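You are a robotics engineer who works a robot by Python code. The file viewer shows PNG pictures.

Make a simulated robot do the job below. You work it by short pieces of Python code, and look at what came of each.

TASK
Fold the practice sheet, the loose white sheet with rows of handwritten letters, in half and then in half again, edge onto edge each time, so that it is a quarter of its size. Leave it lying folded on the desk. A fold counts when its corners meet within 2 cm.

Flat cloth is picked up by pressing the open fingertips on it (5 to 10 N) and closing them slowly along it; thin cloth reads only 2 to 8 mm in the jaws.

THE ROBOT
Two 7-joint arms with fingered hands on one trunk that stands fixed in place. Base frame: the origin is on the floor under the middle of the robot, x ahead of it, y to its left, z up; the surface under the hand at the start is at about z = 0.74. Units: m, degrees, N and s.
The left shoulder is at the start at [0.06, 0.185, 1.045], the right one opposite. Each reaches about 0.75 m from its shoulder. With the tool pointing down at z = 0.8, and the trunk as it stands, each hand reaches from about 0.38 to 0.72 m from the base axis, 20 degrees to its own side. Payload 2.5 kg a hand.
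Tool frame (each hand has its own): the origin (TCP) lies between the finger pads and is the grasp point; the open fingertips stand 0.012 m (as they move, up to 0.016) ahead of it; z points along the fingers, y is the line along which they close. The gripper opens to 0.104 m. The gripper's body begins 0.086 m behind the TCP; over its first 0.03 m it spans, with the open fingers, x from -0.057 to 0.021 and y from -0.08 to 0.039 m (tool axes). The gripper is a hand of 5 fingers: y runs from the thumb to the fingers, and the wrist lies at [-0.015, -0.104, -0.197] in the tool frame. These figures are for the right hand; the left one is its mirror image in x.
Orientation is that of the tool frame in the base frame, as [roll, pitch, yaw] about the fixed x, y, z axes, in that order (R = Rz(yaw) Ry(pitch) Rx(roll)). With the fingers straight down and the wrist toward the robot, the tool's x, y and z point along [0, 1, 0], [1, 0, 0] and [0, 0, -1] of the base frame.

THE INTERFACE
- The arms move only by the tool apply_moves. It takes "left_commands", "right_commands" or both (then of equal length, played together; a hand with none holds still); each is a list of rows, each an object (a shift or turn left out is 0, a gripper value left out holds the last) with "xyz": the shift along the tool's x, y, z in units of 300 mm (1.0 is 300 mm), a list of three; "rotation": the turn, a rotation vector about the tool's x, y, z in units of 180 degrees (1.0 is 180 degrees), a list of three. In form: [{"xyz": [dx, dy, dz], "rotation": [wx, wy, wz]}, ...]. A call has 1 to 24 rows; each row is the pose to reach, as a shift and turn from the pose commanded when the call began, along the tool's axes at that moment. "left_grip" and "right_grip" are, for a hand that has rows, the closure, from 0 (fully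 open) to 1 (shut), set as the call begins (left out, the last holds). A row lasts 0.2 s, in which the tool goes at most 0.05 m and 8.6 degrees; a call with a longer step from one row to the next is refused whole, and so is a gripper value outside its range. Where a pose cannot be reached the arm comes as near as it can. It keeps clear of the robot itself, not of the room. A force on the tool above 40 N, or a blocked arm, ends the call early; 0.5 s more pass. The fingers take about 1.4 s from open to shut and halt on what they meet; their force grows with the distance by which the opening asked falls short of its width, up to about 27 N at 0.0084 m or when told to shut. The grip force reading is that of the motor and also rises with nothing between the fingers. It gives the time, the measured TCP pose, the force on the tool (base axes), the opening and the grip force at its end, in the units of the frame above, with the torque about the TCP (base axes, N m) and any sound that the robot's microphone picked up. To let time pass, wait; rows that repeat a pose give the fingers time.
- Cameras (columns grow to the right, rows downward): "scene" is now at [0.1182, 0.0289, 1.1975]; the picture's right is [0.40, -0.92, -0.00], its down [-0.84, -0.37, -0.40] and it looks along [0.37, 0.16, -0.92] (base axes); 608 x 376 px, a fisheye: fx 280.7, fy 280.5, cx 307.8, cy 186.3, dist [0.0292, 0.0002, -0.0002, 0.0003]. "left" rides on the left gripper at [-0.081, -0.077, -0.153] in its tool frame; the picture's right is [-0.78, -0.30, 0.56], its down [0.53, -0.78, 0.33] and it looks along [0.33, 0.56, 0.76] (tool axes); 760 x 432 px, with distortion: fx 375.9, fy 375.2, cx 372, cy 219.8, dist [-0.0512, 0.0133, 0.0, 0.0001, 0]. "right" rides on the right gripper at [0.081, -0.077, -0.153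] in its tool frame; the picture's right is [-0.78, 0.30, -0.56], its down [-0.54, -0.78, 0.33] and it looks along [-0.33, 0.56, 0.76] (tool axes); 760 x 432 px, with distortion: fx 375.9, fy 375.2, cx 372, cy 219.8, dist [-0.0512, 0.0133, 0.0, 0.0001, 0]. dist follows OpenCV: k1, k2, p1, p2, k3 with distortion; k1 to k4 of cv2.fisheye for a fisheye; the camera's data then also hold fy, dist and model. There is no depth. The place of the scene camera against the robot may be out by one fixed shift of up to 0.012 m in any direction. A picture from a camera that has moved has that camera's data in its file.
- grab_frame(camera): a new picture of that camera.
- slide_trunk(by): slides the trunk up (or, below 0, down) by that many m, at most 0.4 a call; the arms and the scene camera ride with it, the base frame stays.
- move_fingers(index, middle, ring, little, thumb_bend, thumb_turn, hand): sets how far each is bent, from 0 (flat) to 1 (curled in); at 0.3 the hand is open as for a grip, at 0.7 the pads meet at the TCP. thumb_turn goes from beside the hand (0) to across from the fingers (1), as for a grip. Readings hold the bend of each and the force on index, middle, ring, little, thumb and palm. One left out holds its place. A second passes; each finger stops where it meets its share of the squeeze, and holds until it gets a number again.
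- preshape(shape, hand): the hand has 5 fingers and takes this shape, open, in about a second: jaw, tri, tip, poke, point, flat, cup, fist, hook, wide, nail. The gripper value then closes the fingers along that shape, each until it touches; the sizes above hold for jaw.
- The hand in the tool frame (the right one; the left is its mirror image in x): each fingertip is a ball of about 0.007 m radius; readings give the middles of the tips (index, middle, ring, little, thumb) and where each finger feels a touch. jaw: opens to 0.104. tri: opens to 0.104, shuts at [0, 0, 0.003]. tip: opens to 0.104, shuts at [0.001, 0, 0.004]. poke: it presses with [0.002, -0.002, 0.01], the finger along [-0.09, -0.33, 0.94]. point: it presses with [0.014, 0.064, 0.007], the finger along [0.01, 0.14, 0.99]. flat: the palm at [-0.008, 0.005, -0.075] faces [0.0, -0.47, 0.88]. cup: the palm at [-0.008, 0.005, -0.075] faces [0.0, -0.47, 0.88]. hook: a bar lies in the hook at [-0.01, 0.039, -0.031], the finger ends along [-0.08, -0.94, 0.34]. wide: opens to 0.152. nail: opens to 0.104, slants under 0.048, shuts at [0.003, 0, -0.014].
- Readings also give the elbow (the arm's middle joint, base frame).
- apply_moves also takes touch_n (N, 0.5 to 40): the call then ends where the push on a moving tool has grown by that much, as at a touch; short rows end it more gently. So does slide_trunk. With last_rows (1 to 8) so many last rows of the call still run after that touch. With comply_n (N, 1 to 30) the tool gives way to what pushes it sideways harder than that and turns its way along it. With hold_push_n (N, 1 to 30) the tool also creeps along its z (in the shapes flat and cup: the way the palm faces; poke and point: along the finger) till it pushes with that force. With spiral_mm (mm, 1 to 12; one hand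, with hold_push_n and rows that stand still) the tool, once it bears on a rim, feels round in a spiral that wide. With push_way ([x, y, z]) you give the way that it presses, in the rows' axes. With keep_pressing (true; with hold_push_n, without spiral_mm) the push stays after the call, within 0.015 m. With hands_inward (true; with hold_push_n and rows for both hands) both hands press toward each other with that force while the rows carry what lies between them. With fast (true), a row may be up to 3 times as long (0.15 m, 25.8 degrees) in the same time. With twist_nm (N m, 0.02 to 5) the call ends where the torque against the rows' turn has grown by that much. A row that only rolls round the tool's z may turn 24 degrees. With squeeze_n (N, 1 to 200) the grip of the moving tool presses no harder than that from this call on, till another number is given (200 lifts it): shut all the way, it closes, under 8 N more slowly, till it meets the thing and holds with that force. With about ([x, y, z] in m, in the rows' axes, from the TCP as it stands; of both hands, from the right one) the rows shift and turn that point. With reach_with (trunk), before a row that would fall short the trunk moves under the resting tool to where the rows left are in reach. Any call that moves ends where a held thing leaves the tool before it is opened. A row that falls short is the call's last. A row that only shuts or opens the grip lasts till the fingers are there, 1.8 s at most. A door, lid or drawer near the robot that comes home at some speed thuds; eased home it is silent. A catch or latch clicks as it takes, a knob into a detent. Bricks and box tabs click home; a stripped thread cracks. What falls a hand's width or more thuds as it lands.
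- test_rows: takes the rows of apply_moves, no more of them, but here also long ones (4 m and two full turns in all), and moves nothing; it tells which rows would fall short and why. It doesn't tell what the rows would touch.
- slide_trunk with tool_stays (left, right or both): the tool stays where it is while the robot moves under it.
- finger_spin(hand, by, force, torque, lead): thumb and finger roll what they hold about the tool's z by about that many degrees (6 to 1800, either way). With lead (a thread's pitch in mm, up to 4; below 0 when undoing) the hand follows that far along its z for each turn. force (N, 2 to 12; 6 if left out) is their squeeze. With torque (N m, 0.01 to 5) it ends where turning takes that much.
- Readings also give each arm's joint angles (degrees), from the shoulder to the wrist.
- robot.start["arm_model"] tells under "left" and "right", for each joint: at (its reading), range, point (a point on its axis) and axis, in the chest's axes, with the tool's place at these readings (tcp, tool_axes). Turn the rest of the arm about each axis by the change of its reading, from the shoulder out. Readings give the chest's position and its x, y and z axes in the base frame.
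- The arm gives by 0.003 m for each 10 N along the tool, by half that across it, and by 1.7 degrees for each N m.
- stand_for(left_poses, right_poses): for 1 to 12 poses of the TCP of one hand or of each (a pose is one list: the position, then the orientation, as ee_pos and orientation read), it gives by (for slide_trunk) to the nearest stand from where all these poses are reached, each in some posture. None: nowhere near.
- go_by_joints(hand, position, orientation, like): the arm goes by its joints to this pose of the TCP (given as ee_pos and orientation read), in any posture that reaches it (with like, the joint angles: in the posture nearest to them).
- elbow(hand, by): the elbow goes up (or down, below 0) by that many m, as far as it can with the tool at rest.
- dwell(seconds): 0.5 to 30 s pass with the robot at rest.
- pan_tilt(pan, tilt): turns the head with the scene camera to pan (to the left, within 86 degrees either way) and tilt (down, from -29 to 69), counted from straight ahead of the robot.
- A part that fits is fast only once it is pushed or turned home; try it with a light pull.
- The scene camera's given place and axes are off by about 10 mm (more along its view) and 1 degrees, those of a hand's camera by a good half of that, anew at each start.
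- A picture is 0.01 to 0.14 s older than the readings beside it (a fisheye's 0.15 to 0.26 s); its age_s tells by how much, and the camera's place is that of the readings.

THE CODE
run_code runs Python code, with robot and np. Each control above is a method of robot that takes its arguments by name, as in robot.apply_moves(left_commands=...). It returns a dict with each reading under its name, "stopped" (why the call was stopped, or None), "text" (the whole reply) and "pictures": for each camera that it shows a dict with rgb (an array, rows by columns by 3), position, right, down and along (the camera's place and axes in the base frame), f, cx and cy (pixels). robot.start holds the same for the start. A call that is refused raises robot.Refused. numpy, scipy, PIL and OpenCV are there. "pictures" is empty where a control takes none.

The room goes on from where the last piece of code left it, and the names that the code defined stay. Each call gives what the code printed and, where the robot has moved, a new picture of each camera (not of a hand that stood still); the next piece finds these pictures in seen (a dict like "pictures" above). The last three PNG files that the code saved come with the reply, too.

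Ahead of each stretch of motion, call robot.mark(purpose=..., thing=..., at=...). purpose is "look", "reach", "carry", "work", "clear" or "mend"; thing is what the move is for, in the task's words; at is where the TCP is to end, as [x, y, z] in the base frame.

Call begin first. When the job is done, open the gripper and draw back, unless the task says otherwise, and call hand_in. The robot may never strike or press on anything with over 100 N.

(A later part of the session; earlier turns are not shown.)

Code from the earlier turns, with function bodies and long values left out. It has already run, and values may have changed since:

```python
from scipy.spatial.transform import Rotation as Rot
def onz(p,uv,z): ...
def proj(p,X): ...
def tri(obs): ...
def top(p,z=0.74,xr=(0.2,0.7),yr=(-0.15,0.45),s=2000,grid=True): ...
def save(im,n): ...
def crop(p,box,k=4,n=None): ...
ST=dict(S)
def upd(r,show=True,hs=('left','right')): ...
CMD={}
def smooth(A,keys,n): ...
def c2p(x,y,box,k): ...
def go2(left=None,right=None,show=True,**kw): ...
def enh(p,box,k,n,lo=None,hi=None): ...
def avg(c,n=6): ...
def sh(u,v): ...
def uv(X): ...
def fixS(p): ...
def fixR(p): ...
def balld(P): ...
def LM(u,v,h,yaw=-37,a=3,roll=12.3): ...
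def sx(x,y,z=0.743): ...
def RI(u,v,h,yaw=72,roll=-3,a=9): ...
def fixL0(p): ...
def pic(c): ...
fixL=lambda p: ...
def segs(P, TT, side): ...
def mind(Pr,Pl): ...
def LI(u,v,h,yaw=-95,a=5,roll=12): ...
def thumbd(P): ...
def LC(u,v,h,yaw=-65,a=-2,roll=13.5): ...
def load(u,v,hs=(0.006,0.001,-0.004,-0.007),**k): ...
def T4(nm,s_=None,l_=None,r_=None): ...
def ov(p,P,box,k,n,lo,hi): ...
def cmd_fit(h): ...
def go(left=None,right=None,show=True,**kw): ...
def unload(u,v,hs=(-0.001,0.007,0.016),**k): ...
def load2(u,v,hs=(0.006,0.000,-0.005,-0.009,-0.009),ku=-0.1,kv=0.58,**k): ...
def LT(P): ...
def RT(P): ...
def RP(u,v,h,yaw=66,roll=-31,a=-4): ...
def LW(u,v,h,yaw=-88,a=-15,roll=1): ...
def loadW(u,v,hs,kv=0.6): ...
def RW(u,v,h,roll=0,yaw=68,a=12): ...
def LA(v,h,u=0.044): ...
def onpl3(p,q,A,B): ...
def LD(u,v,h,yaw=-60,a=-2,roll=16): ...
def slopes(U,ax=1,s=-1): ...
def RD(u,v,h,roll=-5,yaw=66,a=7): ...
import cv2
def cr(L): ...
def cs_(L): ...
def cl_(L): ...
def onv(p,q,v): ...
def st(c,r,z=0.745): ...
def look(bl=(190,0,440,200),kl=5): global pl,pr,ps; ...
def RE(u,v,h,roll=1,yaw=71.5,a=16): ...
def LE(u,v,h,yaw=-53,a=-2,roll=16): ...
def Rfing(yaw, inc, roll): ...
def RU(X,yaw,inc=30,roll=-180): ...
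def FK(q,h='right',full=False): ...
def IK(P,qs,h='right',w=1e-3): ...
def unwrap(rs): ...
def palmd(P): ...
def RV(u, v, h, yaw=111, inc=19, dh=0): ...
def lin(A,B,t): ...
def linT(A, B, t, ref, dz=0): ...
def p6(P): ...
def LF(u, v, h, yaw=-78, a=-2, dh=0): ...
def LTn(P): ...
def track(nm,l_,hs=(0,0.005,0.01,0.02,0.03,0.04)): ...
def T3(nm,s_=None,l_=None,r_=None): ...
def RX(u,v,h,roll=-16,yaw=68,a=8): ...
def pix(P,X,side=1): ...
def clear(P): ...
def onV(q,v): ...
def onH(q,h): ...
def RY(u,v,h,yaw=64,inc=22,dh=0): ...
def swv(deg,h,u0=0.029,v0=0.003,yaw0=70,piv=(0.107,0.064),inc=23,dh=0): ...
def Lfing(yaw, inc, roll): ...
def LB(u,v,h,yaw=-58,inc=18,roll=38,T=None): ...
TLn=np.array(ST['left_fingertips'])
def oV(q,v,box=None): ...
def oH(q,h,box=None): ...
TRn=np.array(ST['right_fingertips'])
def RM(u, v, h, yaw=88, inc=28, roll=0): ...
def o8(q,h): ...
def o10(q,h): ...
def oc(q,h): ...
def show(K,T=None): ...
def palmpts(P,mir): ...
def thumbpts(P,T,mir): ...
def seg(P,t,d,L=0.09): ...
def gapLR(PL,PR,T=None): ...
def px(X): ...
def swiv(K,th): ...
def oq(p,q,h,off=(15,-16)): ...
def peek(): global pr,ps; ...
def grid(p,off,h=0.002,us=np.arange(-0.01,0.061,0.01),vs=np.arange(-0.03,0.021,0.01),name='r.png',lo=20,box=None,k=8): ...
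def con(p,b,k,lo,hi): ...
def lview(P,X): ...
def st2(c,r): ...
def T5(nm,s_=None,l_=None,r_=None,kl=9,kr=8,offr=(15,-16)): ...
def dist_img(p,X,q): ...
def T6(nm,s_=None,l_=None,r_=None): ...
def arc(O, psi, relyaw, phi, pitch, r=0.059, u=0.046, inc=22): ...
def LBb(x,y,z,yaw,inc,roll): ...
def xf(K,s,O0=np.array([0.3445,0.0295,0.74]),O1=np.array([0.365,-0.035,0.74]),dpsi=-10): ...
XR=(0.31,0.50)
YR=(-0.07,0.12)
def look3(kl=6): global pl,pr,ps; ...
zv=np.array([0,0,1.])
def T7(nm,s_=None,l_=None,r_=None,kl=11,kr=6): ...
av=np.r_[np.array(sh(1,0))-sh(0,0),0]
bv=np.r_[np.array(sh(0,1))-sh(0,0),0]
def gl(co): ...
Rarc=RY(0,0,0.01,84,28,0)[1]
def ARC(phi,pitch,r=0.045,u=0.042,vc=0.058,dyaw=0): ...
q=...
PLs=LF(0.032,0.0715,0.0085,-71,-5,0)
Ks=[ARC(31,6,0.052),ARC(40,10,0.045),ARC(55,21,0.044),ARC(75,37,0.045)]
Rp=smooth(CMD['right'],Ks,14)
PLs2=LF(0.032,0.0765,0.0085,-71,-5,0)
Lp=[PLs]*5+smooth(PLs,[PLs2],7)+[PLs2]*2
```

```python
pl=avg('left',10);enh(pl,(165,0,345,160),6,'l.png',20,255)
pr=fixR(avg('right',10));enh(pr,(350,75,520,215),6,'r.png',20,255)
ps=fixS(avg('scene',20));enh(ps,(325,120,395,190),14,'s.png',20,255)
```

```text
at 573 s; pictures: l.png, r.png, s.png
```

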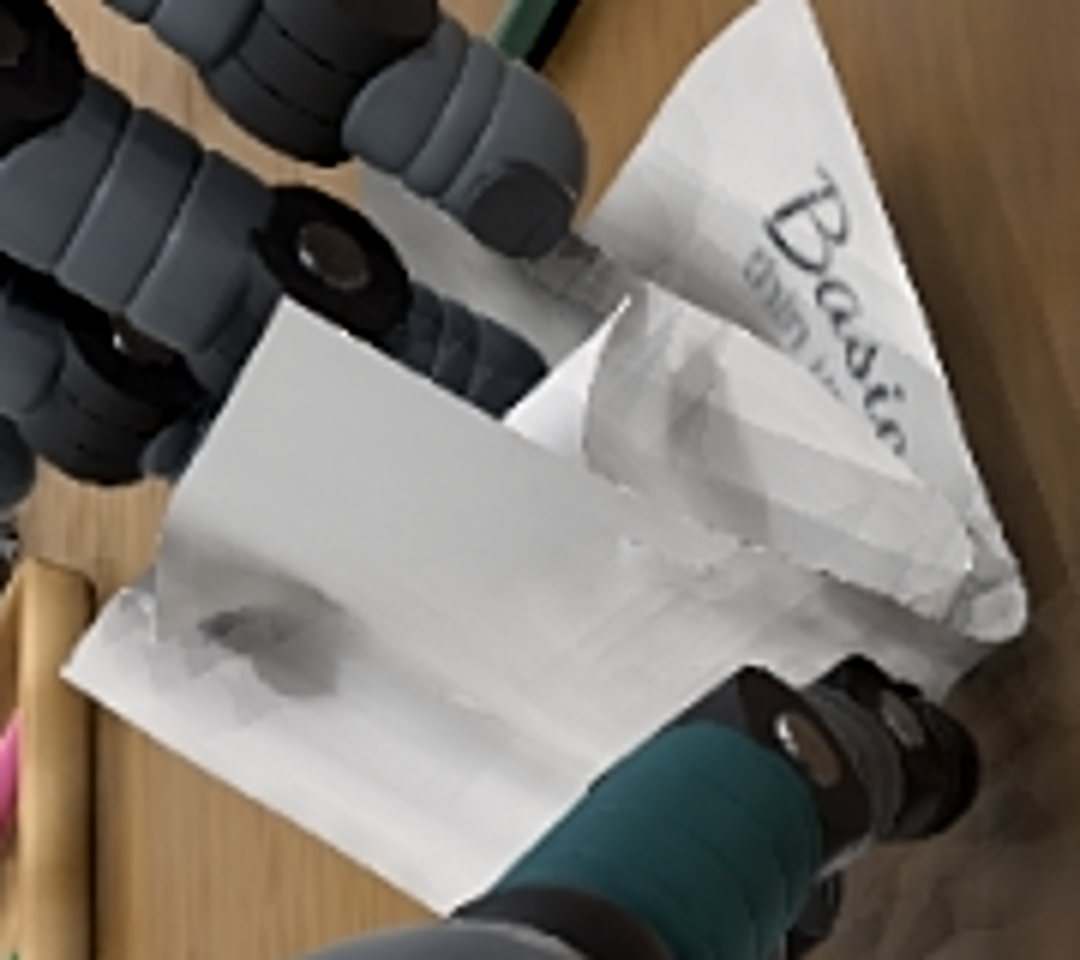

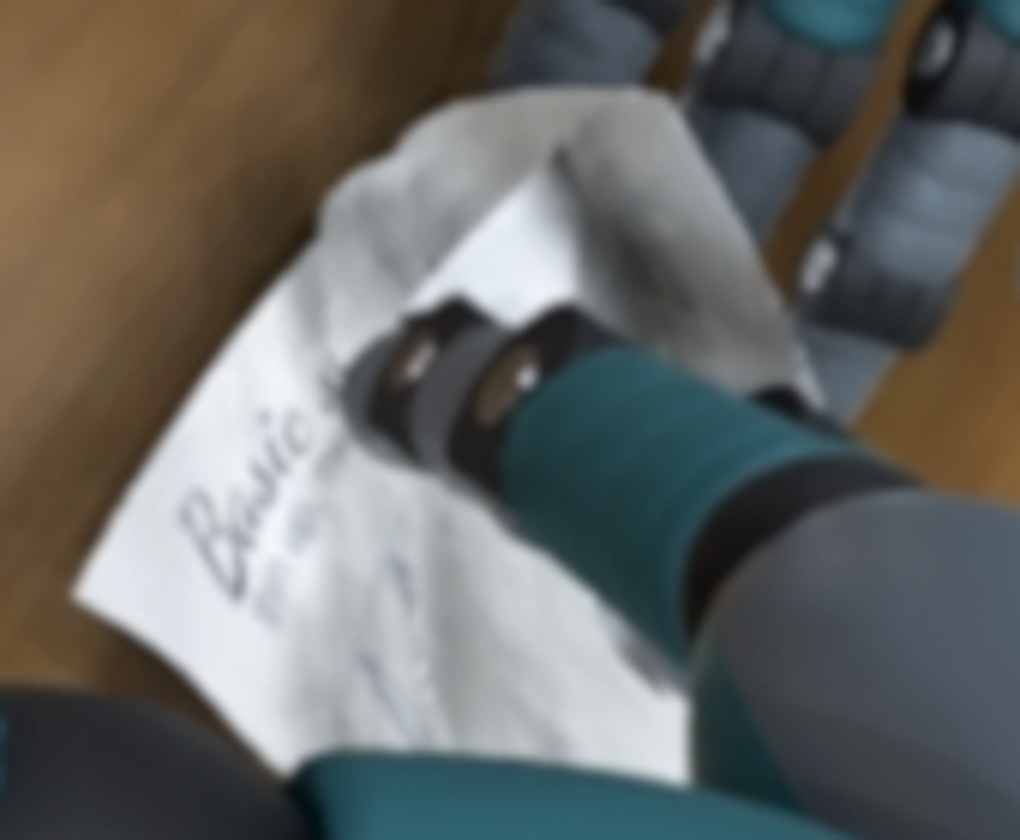

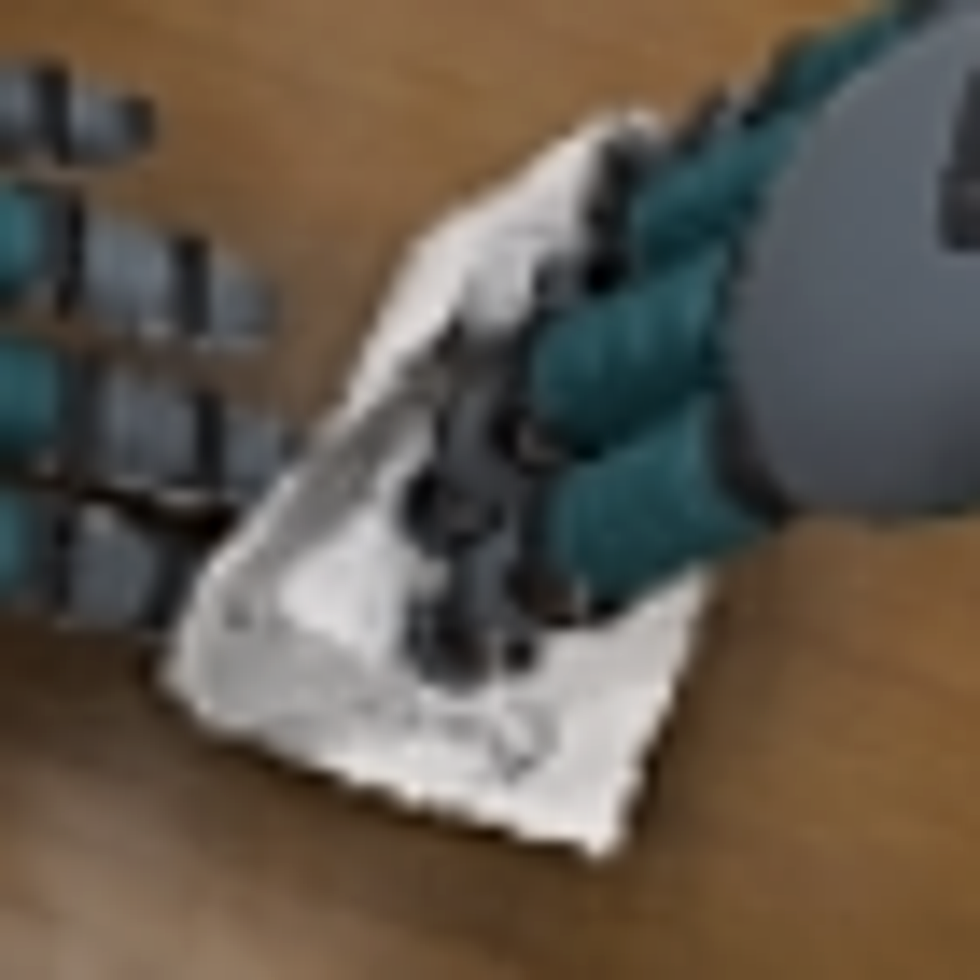

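```python
Ks=[ARC(58,28,0.052),ARC(40,20,0.066),ARC(30,16,0.084)]
Rp=smooth(CMD['right'],Ks,12)
robot.mark(purpose='mend',thing='practice sheet: free the caught inner layer',at=Rp[-1][0].tolist())
r=go2(left=[PLs2]*len(Rp),right=Rp);bl=(180,0,380,170);look3(5)
```

```text
stopped: stopped in row 7 (left hand): the held thing left the tool; the commanded pose is now the measured one t 574.7 chest [0.0037, 0.0009, 1.0956]
left [0.3747, 0.1776, 0.736] [-174.8, -19.8, 18.7] F [-0.4, 1.3, 0.1] w 0.1667 g 0.0 ff [0.0, 0.1, 0.0, 0.0, 0.1, 0.0] q [-66.6, 137.0, 14.2, 123.3, -19.5, -22.2, 84.0]
right [0.3897, -0.0668, 0.8057] [-161.0, 6.0, -177.8] F [-0.5, 0.3, 0.0] w 0.1649 g 0.0 ff [0.0, 0.1, 0.1, 0.0, 0.0, 0.1] q [46.3, 28.6, -50.1, 109.5, -118.8, 95.0, 148.1]
stopped: None t 577.6 chest [0.0026, 0.0001, 1.0942]
left [0.3738, 0.1774, 0.7367] [-175.0, -19.4, 18.7] F [-0.6, 0.0, -0.4] w 0.1667 g 0.2 ff [0.0, 0.0, 0.1, 0.0, 0.0, 0.0] q [-66.3, 137.8, 13.6, 123.1, -21.2, -21.8, 86.6]
right [0.3853, -0.1155, 0.7807] [-173.9, 7.5, -179.3] F [-0.1, 0.6, 0.4] w 0.1649 g 0.0 ff [0.1, 0.0, 0.0, 0.0, 0.0, 0.0] q [32.3, 43.4, -38.9, 111.5, -107.9, 79.1, 132.7]
R [[0.0195, -0.0275, 0.0485], [0.0401, -0.0165, 0.0452], [0.0619, -0.0226, 0.0532]] L [[0.0306, 0.0757, 0.0088], [0.0559, 0.0776, 0.0085]]
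at 578 s; pictures: scene, right, r.png, s.png, l.png
```

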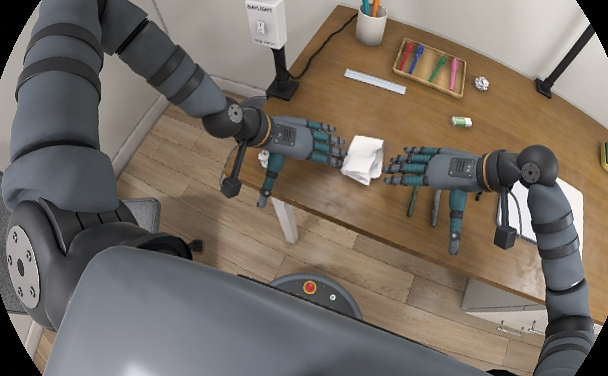

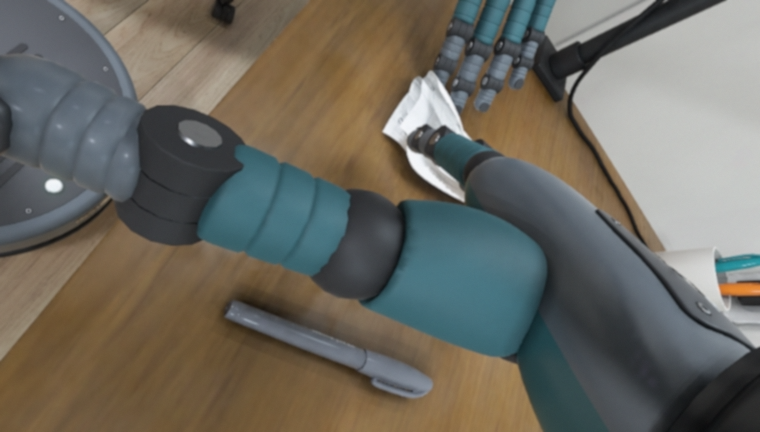

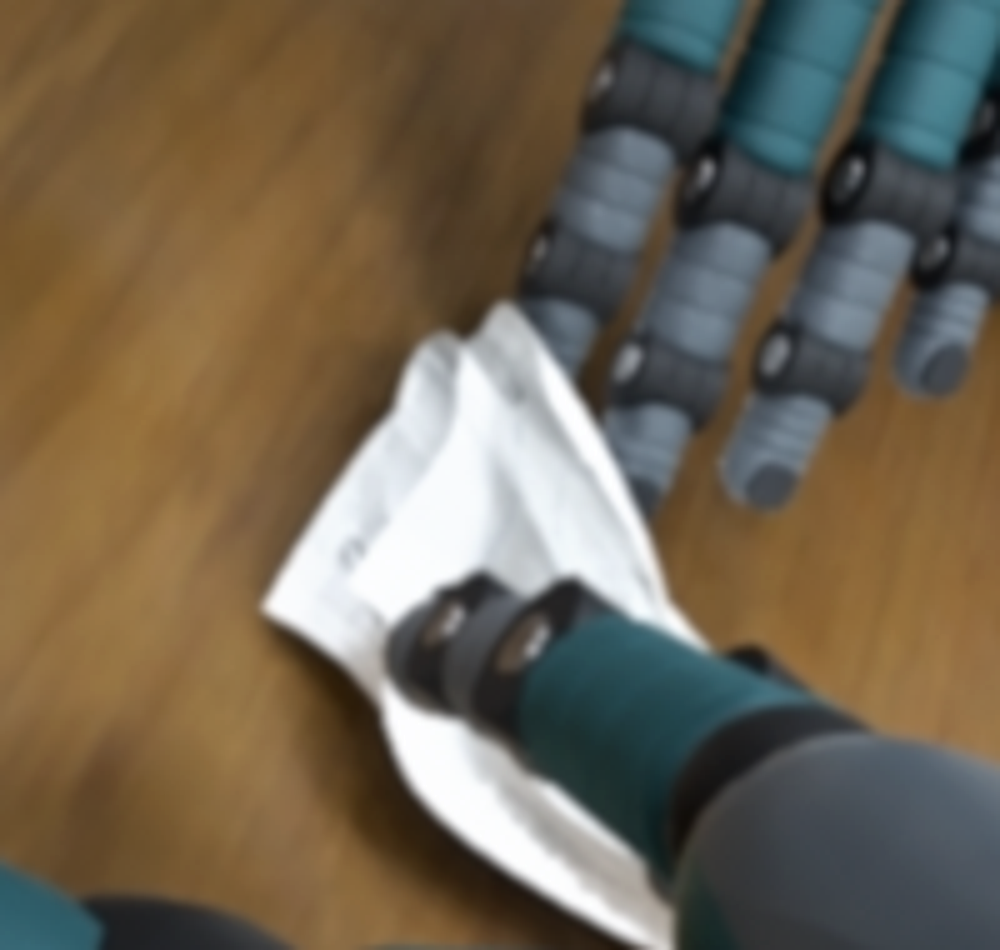

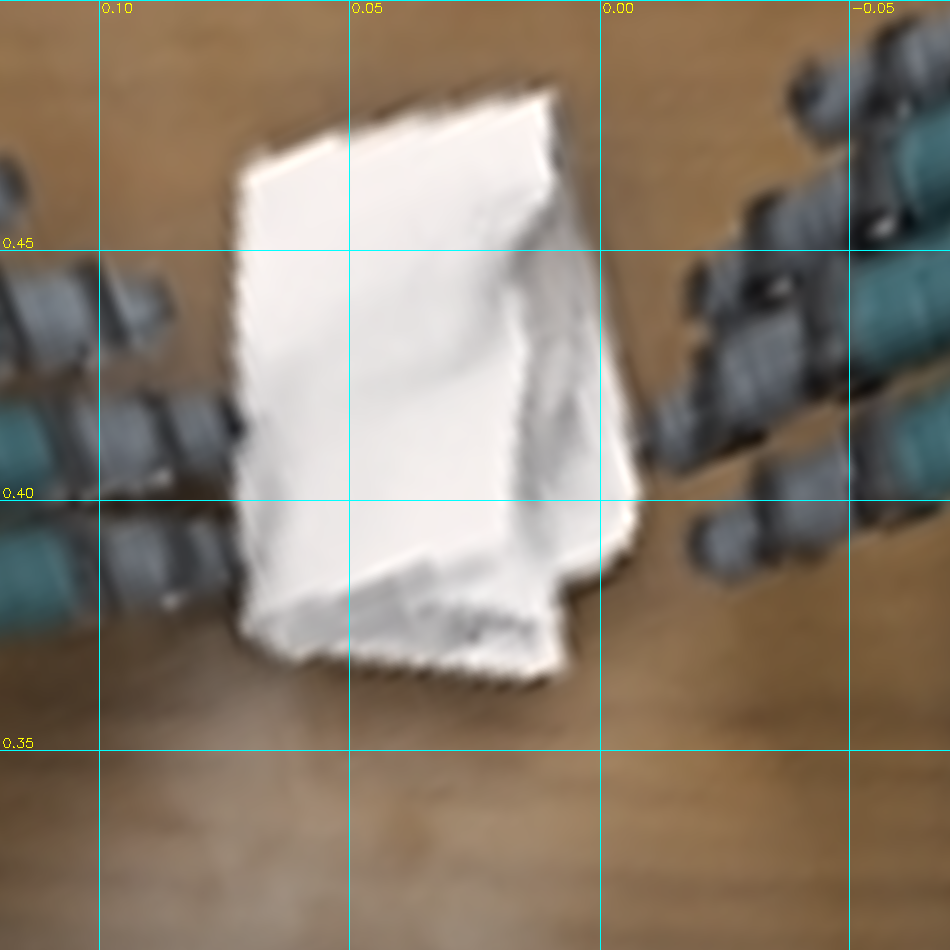

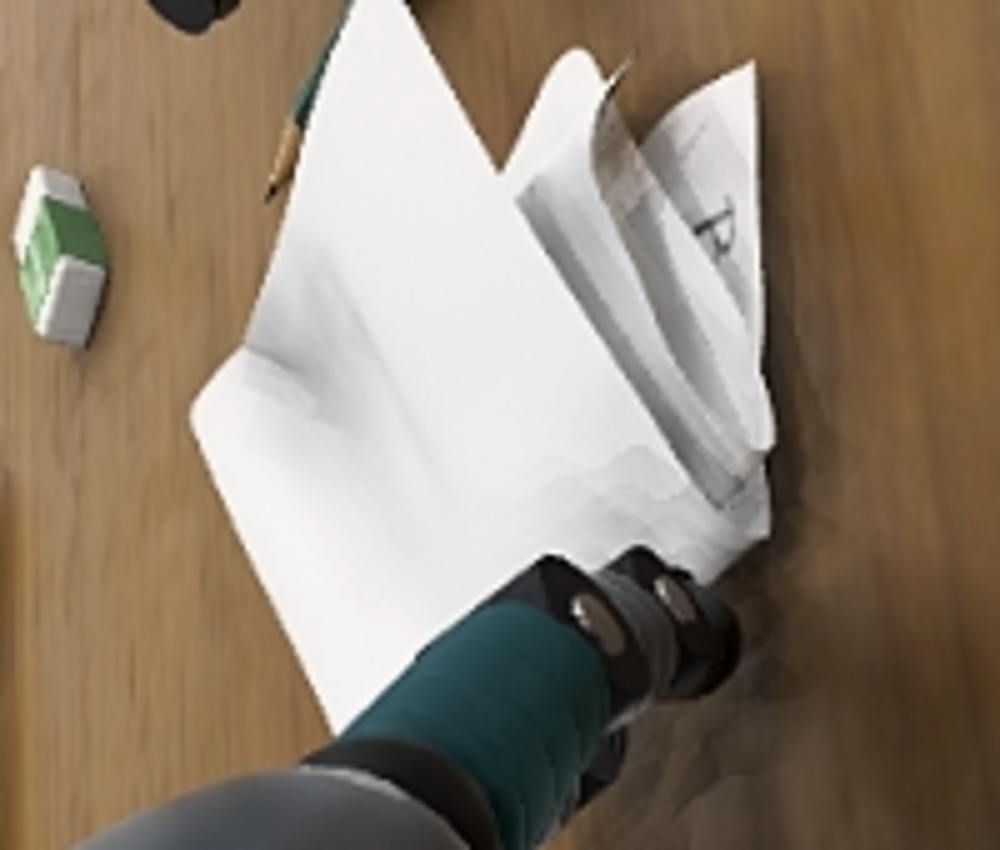

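```python
ps=fixS(avg('scene',24));pl=avg('left',10);pr=fixR(avg('right',10))
XR2=(0.35,0.42);YR2=(-0.02,0.05);save(top(ps,0.745,XR2,YR2,12000),'s.png')
bl=(245,0,345,110);enh(pl,bl,9,'l.png',20,255)
bx=(370,60,490,210);enh(pr,bx,7,'r.png',120,255)
```

```text
at 578 s; pictures: s.png, l.png, r.png
```

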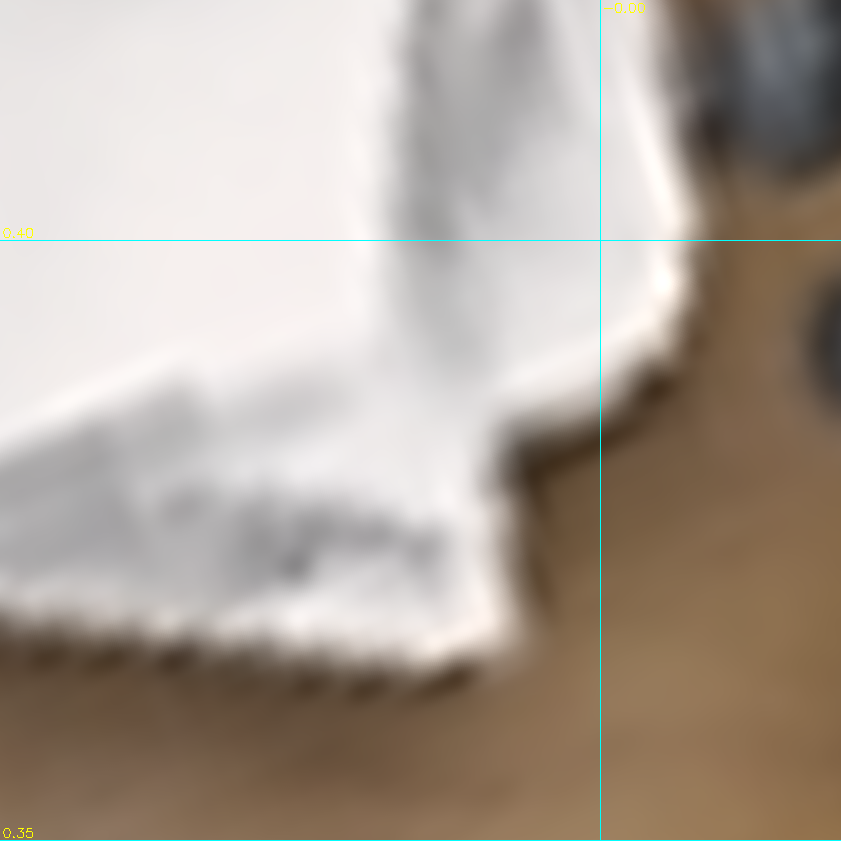

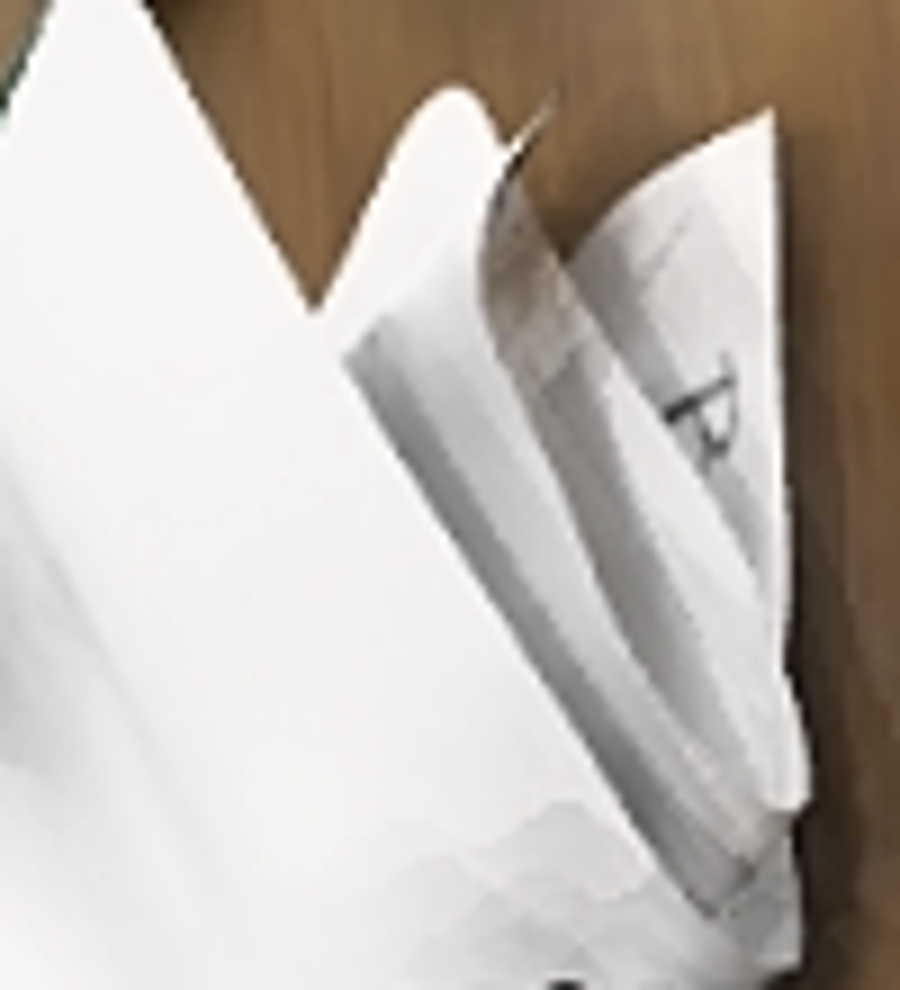

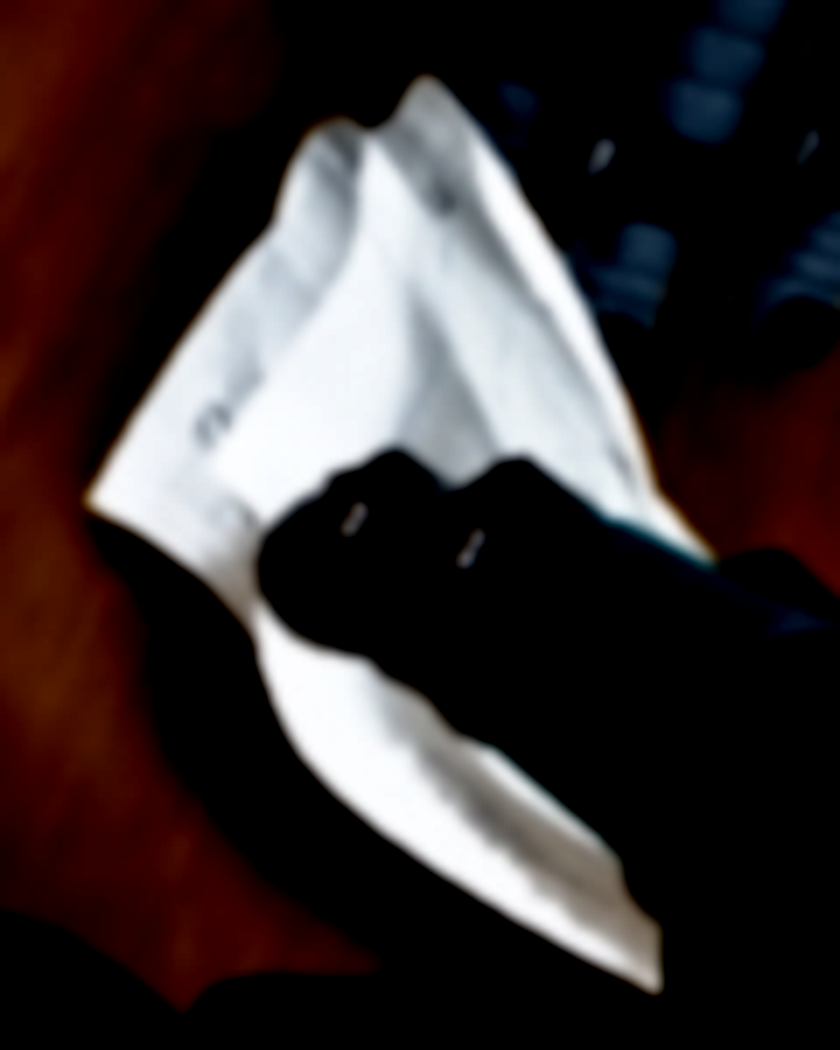

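```python
def T8(nm,s_=None,l_=None,r_=None,kl=9,kr=7,ref=None):
    obs=[]
    if s_: obs.append((ps,st2(*s_)))
    if l_: obs.append((pl,np.ravel(c2p(*l_,bl,kl))))
    if r_: obs.append((pr,np.ravel(c2p(*r_,bx,kr))))
    X,e=tri(obs);print(nm,np.round(uv(X)[0],4),[np.round(a,1).tolist() for a in e]);return X
T8('LL',(505,660),(772,108),(85,500));T8('UL',(670,345),(457,87),(310,770));T8('UL sl',(670,345),(457,87))
T8('UR',None,(555,95),(215,467));T8('LR',(385,315),(95,-70));T8('LR3',(385,315),(95,-70),(640,500))
T8('foldU',None,(805,800),(330,120));T8('foldLR',None,(715,915),(428,78))
```

```text
LL [0.0138 0.0036 0.003 ] [[0.3, -0.9], [0.6, -0.2], [-2.0, -1.1]]
UL [ 0.0393 -0.0109  0.0132] [[2.1, -2.0], [-1.4, 3.1], [-8.2, -5.8]]
UL sl [ 0.033 -0.008  0.015] [[-0.0, -0.5], [1.1, -1.0]]
UR [0.0195 0.0057 0.0172] [[-0.5, 0.3], [-0.5, -0.0]]
LR [0.0144 0.0149 0.0504] [[-0.0, -0.3], [0.7, -0.7]]
LR3 [0.0282 0.0082 0.0473] [[5.5, -4.0], [-4.6, 9.5], [-19.0, -15.1]]
foldU [0.012  0.0623 0.0107] [[-4.5, 1.9], [-3.4, -0.3]]
foldLR [0.0158 0.0705 0.017 ] [[-6.9, 2.6], [-5.1, -0.3]]
at 578 s; pictures: none, as the robot has not moved
```

```python
def s5(c,r): return proj(ps,[XR[1]-r/5000,YR[1]-c/5000,0.745])[0]
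def T9(nm,s_,l_):
    X,e=tri([(ps,s5(*s_)),(pl,c2p(*l_,(180,0,380,170),5))]);print(nm,np.round(uv(X)[0],4),[np.round(a,1).tolist() for a in e])
T9('CR',(553,92),(190,415));T9('kink',(512,262),(245,345));T9('LR mid',(524,360),(298,165))
T9('fold near',(243,628),(768,535))
def best(nm,qr,curveL):
    out=[]
    for a,b in zip(curveL[:-1],curveL[1:]):
        for t in np.linspace(0,1,12):
            ql=np.array(a)*(1-t)+np.array(b)*t;X,e=tri([(pl,c2p(*ql,bl,9)),(pr,c2p(*qr,bx,7))]);out.append((abs(e[0][0]-0.5)+abs(e[0][1]),np.round(uv(X)[0],4).tolist()))
    print(nm,qr,min(out))
for qr in [(85,500),(170,555),(230,600)]: best('LLedge',qr,[(772,108),(680,160),(610,205),(568,262)])
for qr in [(420,858),(520,915),(655,990)]:
    o=np.array(pr['position']);res=[]
    for h in np.arange(0.002,0.03,0.002):
        X=np.ravel(onz(pr,c2p(*qr,bx,7),0.74+h));Y=np.ravel(onz(ps,proj(ps,X)[0],0.745));res.append((round(h,3),np.round(uv(X)[0][:2],3).tolist(),(round((YR[1]-Y[1])*5000),round((XR[1]-Y[0])*5000))))
    print(qr,res[::2])
ps=fixS(avg('scene',24));save(top(ps,0.745,(0.36,0.49),(-0.02,0.085),8000),'s.png')
```

```text
CR [0.1029 0.0117 0.0396] [[-0.2, -0.5], [1.0, -1.1]]
kink [0.0716 0.0191 0.0416] [[-0.5, -1.6], [3.4, -3.8]]
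LR mid [0.0479 0.0139 0.046 ] [[-0.0, -0.0], [0.1, -0.1]]
fold near [0.017  0.0676 0.0051] [[-0.0, -0.2], [0.5, -0.5]]
LLedge (85, 500) (np.float64(0.39999999999999997), [0.0156, 0.0037, 0.0038])
LLedge (170, 555) (np.float64(0.2), [0.0252, 0.0038, 0.0072])
LLedge (230, 600) (np.float64(0.7999999999999999), [0.0328, 0.0045, 0.008])
(420, 858) [(np.float64(0.002), [0.072, 0.006], (565, 377)), (np.float64(0.006), [0.069, 0.001], (586, 380)), (np.float64(0.01), [0.066, -0.003], (607, 383)), (np.float64(0.014), [0.064, -0.007], (628, 386)), (np.float64(0.018), [0.061, -0.011], (650, 390)), (np.float64(0.022), [0.058, -0.015], (672, 393)), (np.float64(0.026), [0.055, -0.019], (694, 396))]
(520, 915) [(np.float64(0.002), [0.088, 0.011], (541, 296)), (np.float64(0.006), [0.085, 0.007], (562, 301)), (np.float64(0.01), [0.082, 0.003], (584, 305)), (np.float64(0.014), [0.078, -0.001], (605, 309)), (np.float64(0.018), [0.075, -0.006], (627, 313)), (np.float64(0.022), [0.072, -0.01], (650, 318)), (np.float64(0.026), [0.069, -0.014], (672, 322))]
(655, 990) [(np.float64(0.002), [0.111, 0.02], (505, 179)), (np.float64(0.006), [0.108, 0.015], (527, 185)), (np.float64(0.01), [0.104, 0.011], (548, 190)), (np.float64(0.014), [0.1, 0.007], (571, 196)), (np.float64(0.018), [0.097, 0.002], (593, 202)), (np.float64(0.022), [0.093, -0.002], (616, 208)), (np.float64(0.026), [0.089, -0.007], (639, 215))]
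at 578 s; pictures: s.png
```

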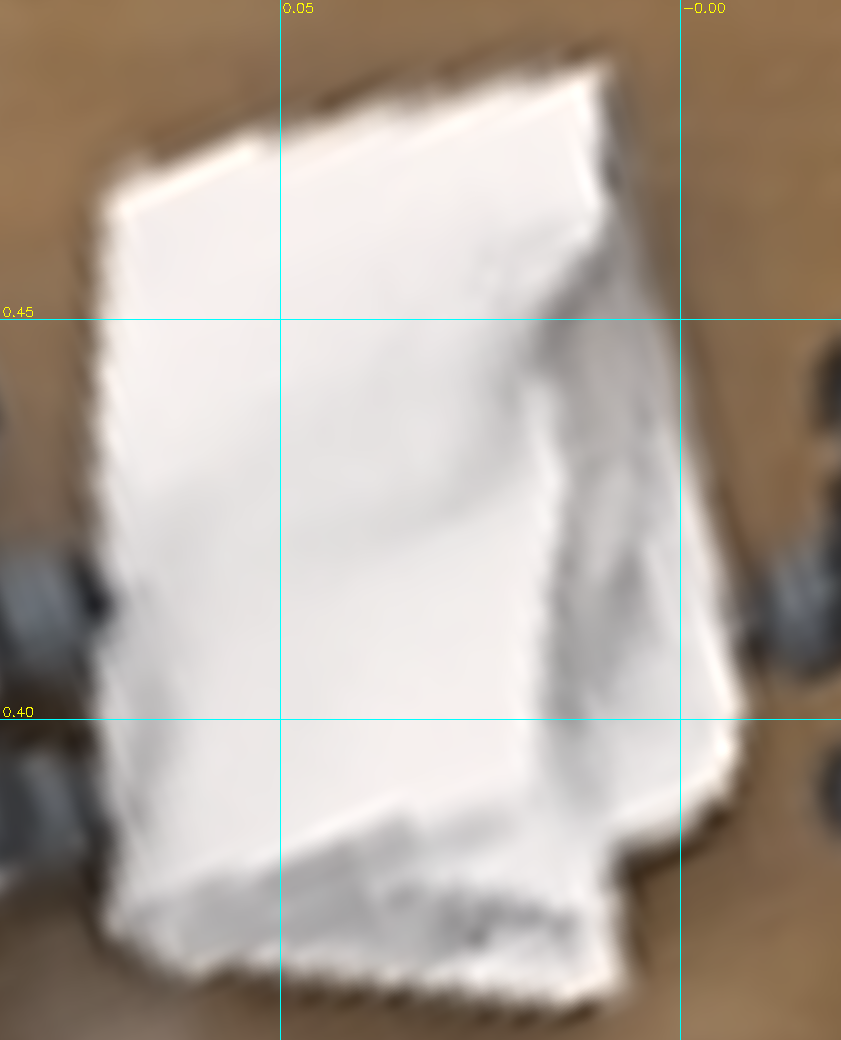

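```python
PRu=RM(0.075,-0.017,0.0078,88,21,0);show(PRu)
W=palmpts(PRu,1);print(np.round(W[np.argmin(W[:,2])],3),thumbpts(PRu,TRn,1)[[0,3,7]].tolist())
Rp=smooth(CMD['right'],[RM(0.06,-0.024,0.026,86,30,0),PRu],10)
robot.mark(purpose='reach',thing='practice sheet: under its open edge',at=PRu[0].tolist())
r=go2(left=[PLs2]*len(Rp),right=Rp);bl=(180,0,380,170);bR3=(330,30,530,220);look3(5)
```

```text
[[0.0524, -0.0292, 0.0094], [0.075, -0.017, 0.0078], [0.0959, -0.0263, 0.0096], [0.1172, -0.048, 0.0197], [-0.041, -0.1797, 0.0351]]
[ 0.462 -0.088  0.77 ] [[0.304, -0.172, 0.026], [0.339, -0.165, 0.027], [0.387, -0.155, 0.029]]
stopped: None t 580.0 chest [0.0027, 0.0001, 1.0942]
left [0.3737, 0.1774, 0.7367] [-175.0, -19.4, 18.7] F [0.2, 0.3, 0.1] w 0.1667 g 0.0 ff [0.1, 0.0, 0.0, 0.0, 0.0, 0.1] q [-66.2, 137.8, 13.6, 123.1, -21.2, -21.9, 86.6]
right [0.413, -0.1079, 0.7045] [162.9, 0.3, 178.3] F [0.1, 0.4, 0.6] w 0.1649 g 0.0 ff [0.0, 0.0, 0.0, 0.0, 0.0, 0.0] q [25.7, 34.5, -32.0, 77.0, -84.8, 72.0, 97.7]
R [[0.0518, -0.0288, 0.0093], [0.0721, -0.0172, 0.0077], [0.0946, -0.0256, 0.0096]] L [[0.0305, 0.0757, 0.0088], [0.0558, 0.0776, 0.0085]]
at 580 s; pictures: scene, right, r.png, s.png, l.png
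```

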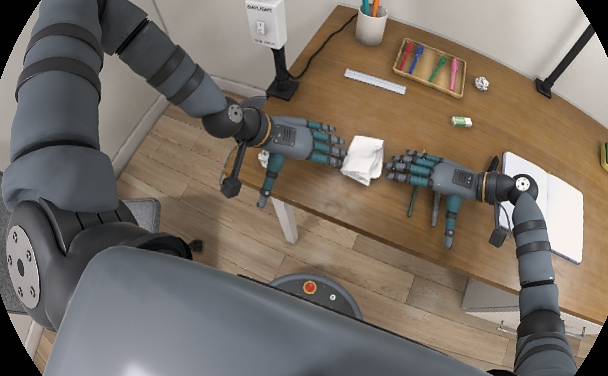

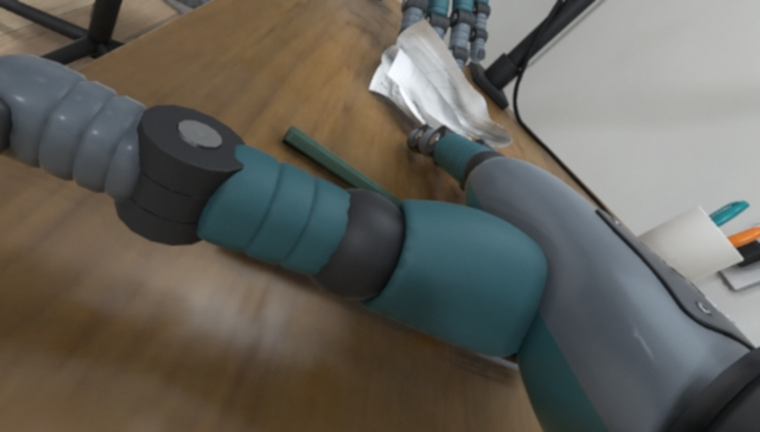

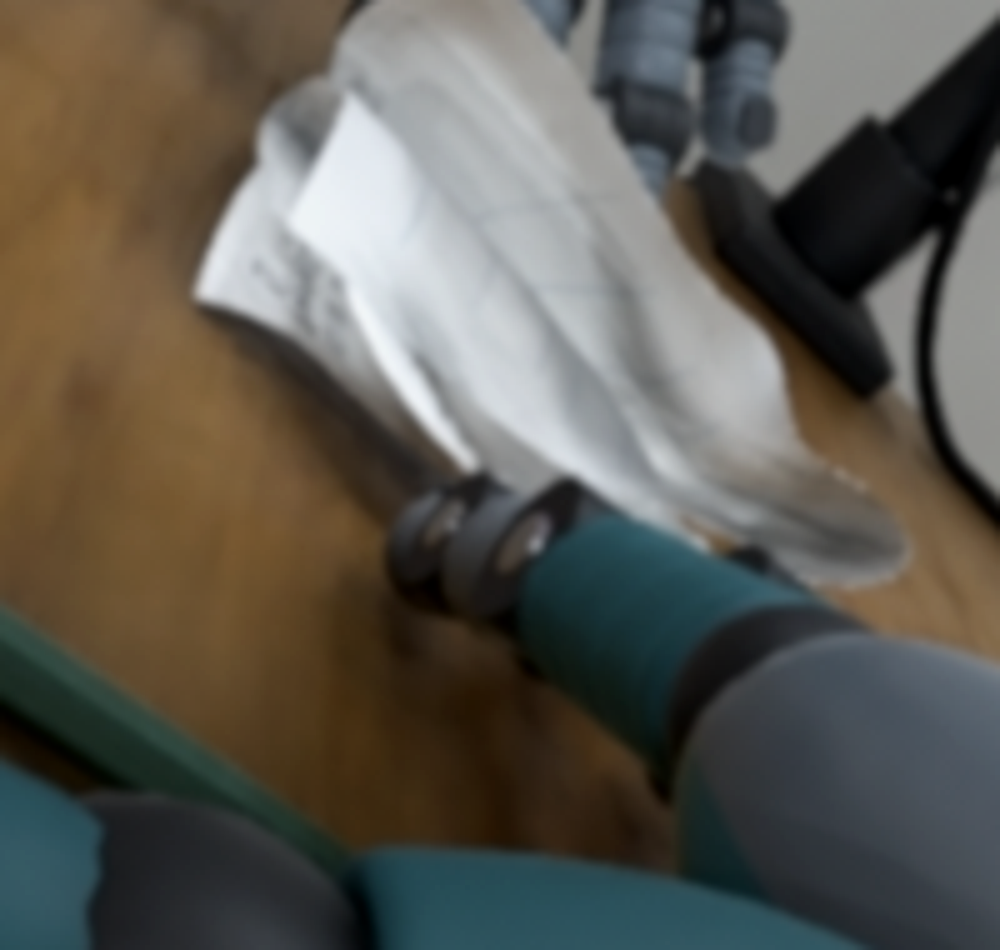

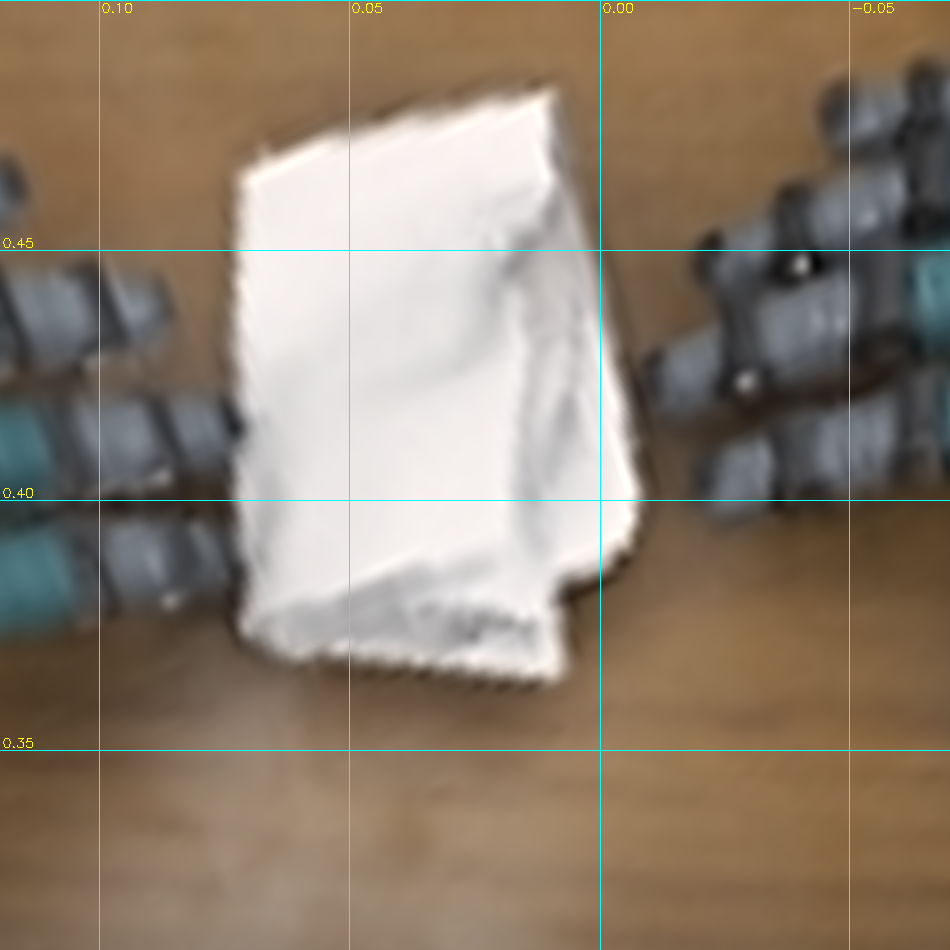

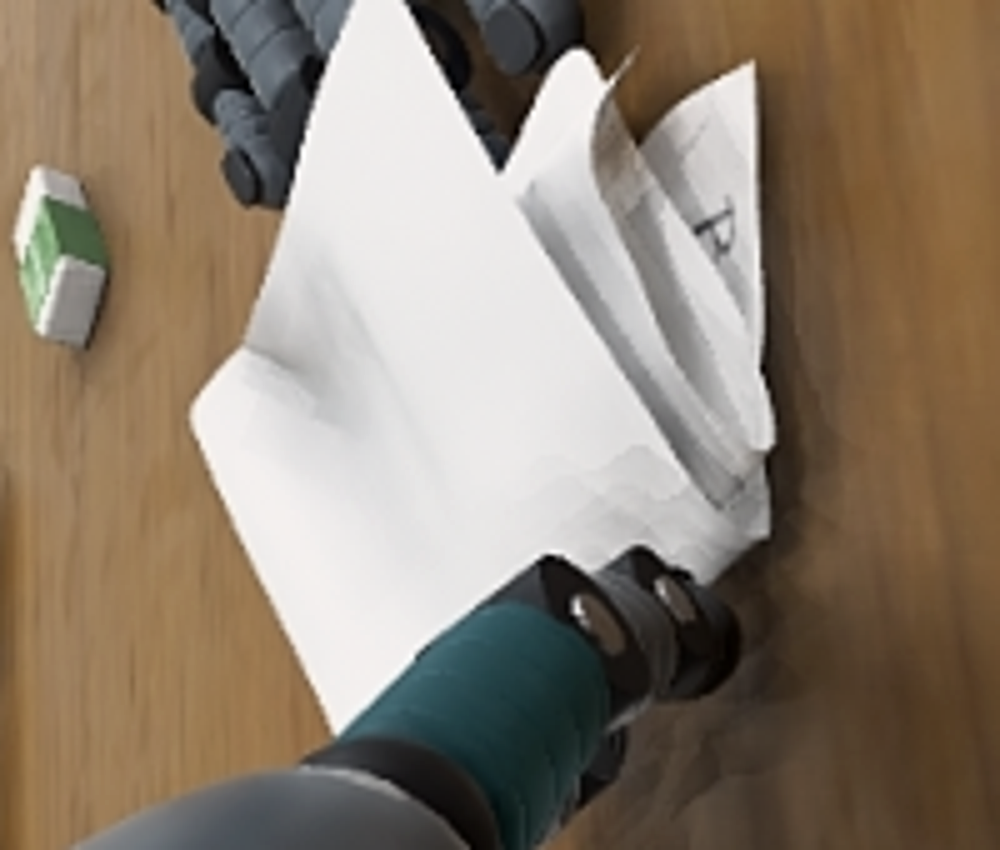

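```python
pr=fixR(avg('right',16));bx=(360,20,520,160);k=7
im=np.clip((crop(pr,bx,k).astype(float)-40)/(250-40)*255,0,255).astype(np.uint8).copy()
f=lambda u,v,h:(np.ravel(proj(pr,np.r_[sh(u,v),0.74+h]))-bx[:2])*k
print('ball',f(0.0524,-0.0292,0.0094),'LL',f(0.0145,0.0036,0.003))
save(im,'a.png')
for u_,v_,c_ in [(0.0145,0.0036,(255,0,0)),(0.033,0.0045,(255,0,0)),(0.055,0.005,(255,0,0)),(0.037,-0.010,(0,160,0)),(0.052,-0.007,(0,160,0)),(0.066,-0.003,(0,160,0)),(0.08,0.001,(0,160,0)),(0.103,0.0117,(0,0,255)),(0.072,0.017,(0,0,255))]:
    for h_ in ([0,0.005,0.01,0.015] if c_[2]==0 else [0.02,0.03,0.04]): cv2.circle(im,tuple(int(x) for x in f(u_,v_,h_)),4 if h_ in (0,0.02) else 2,c_,-1)
save(im,'r.png')
```

```text
ball [407.9224 854.4495] LL [ 63.4815 475.9396]
at 580 s; pictures: a.png, r.png
```

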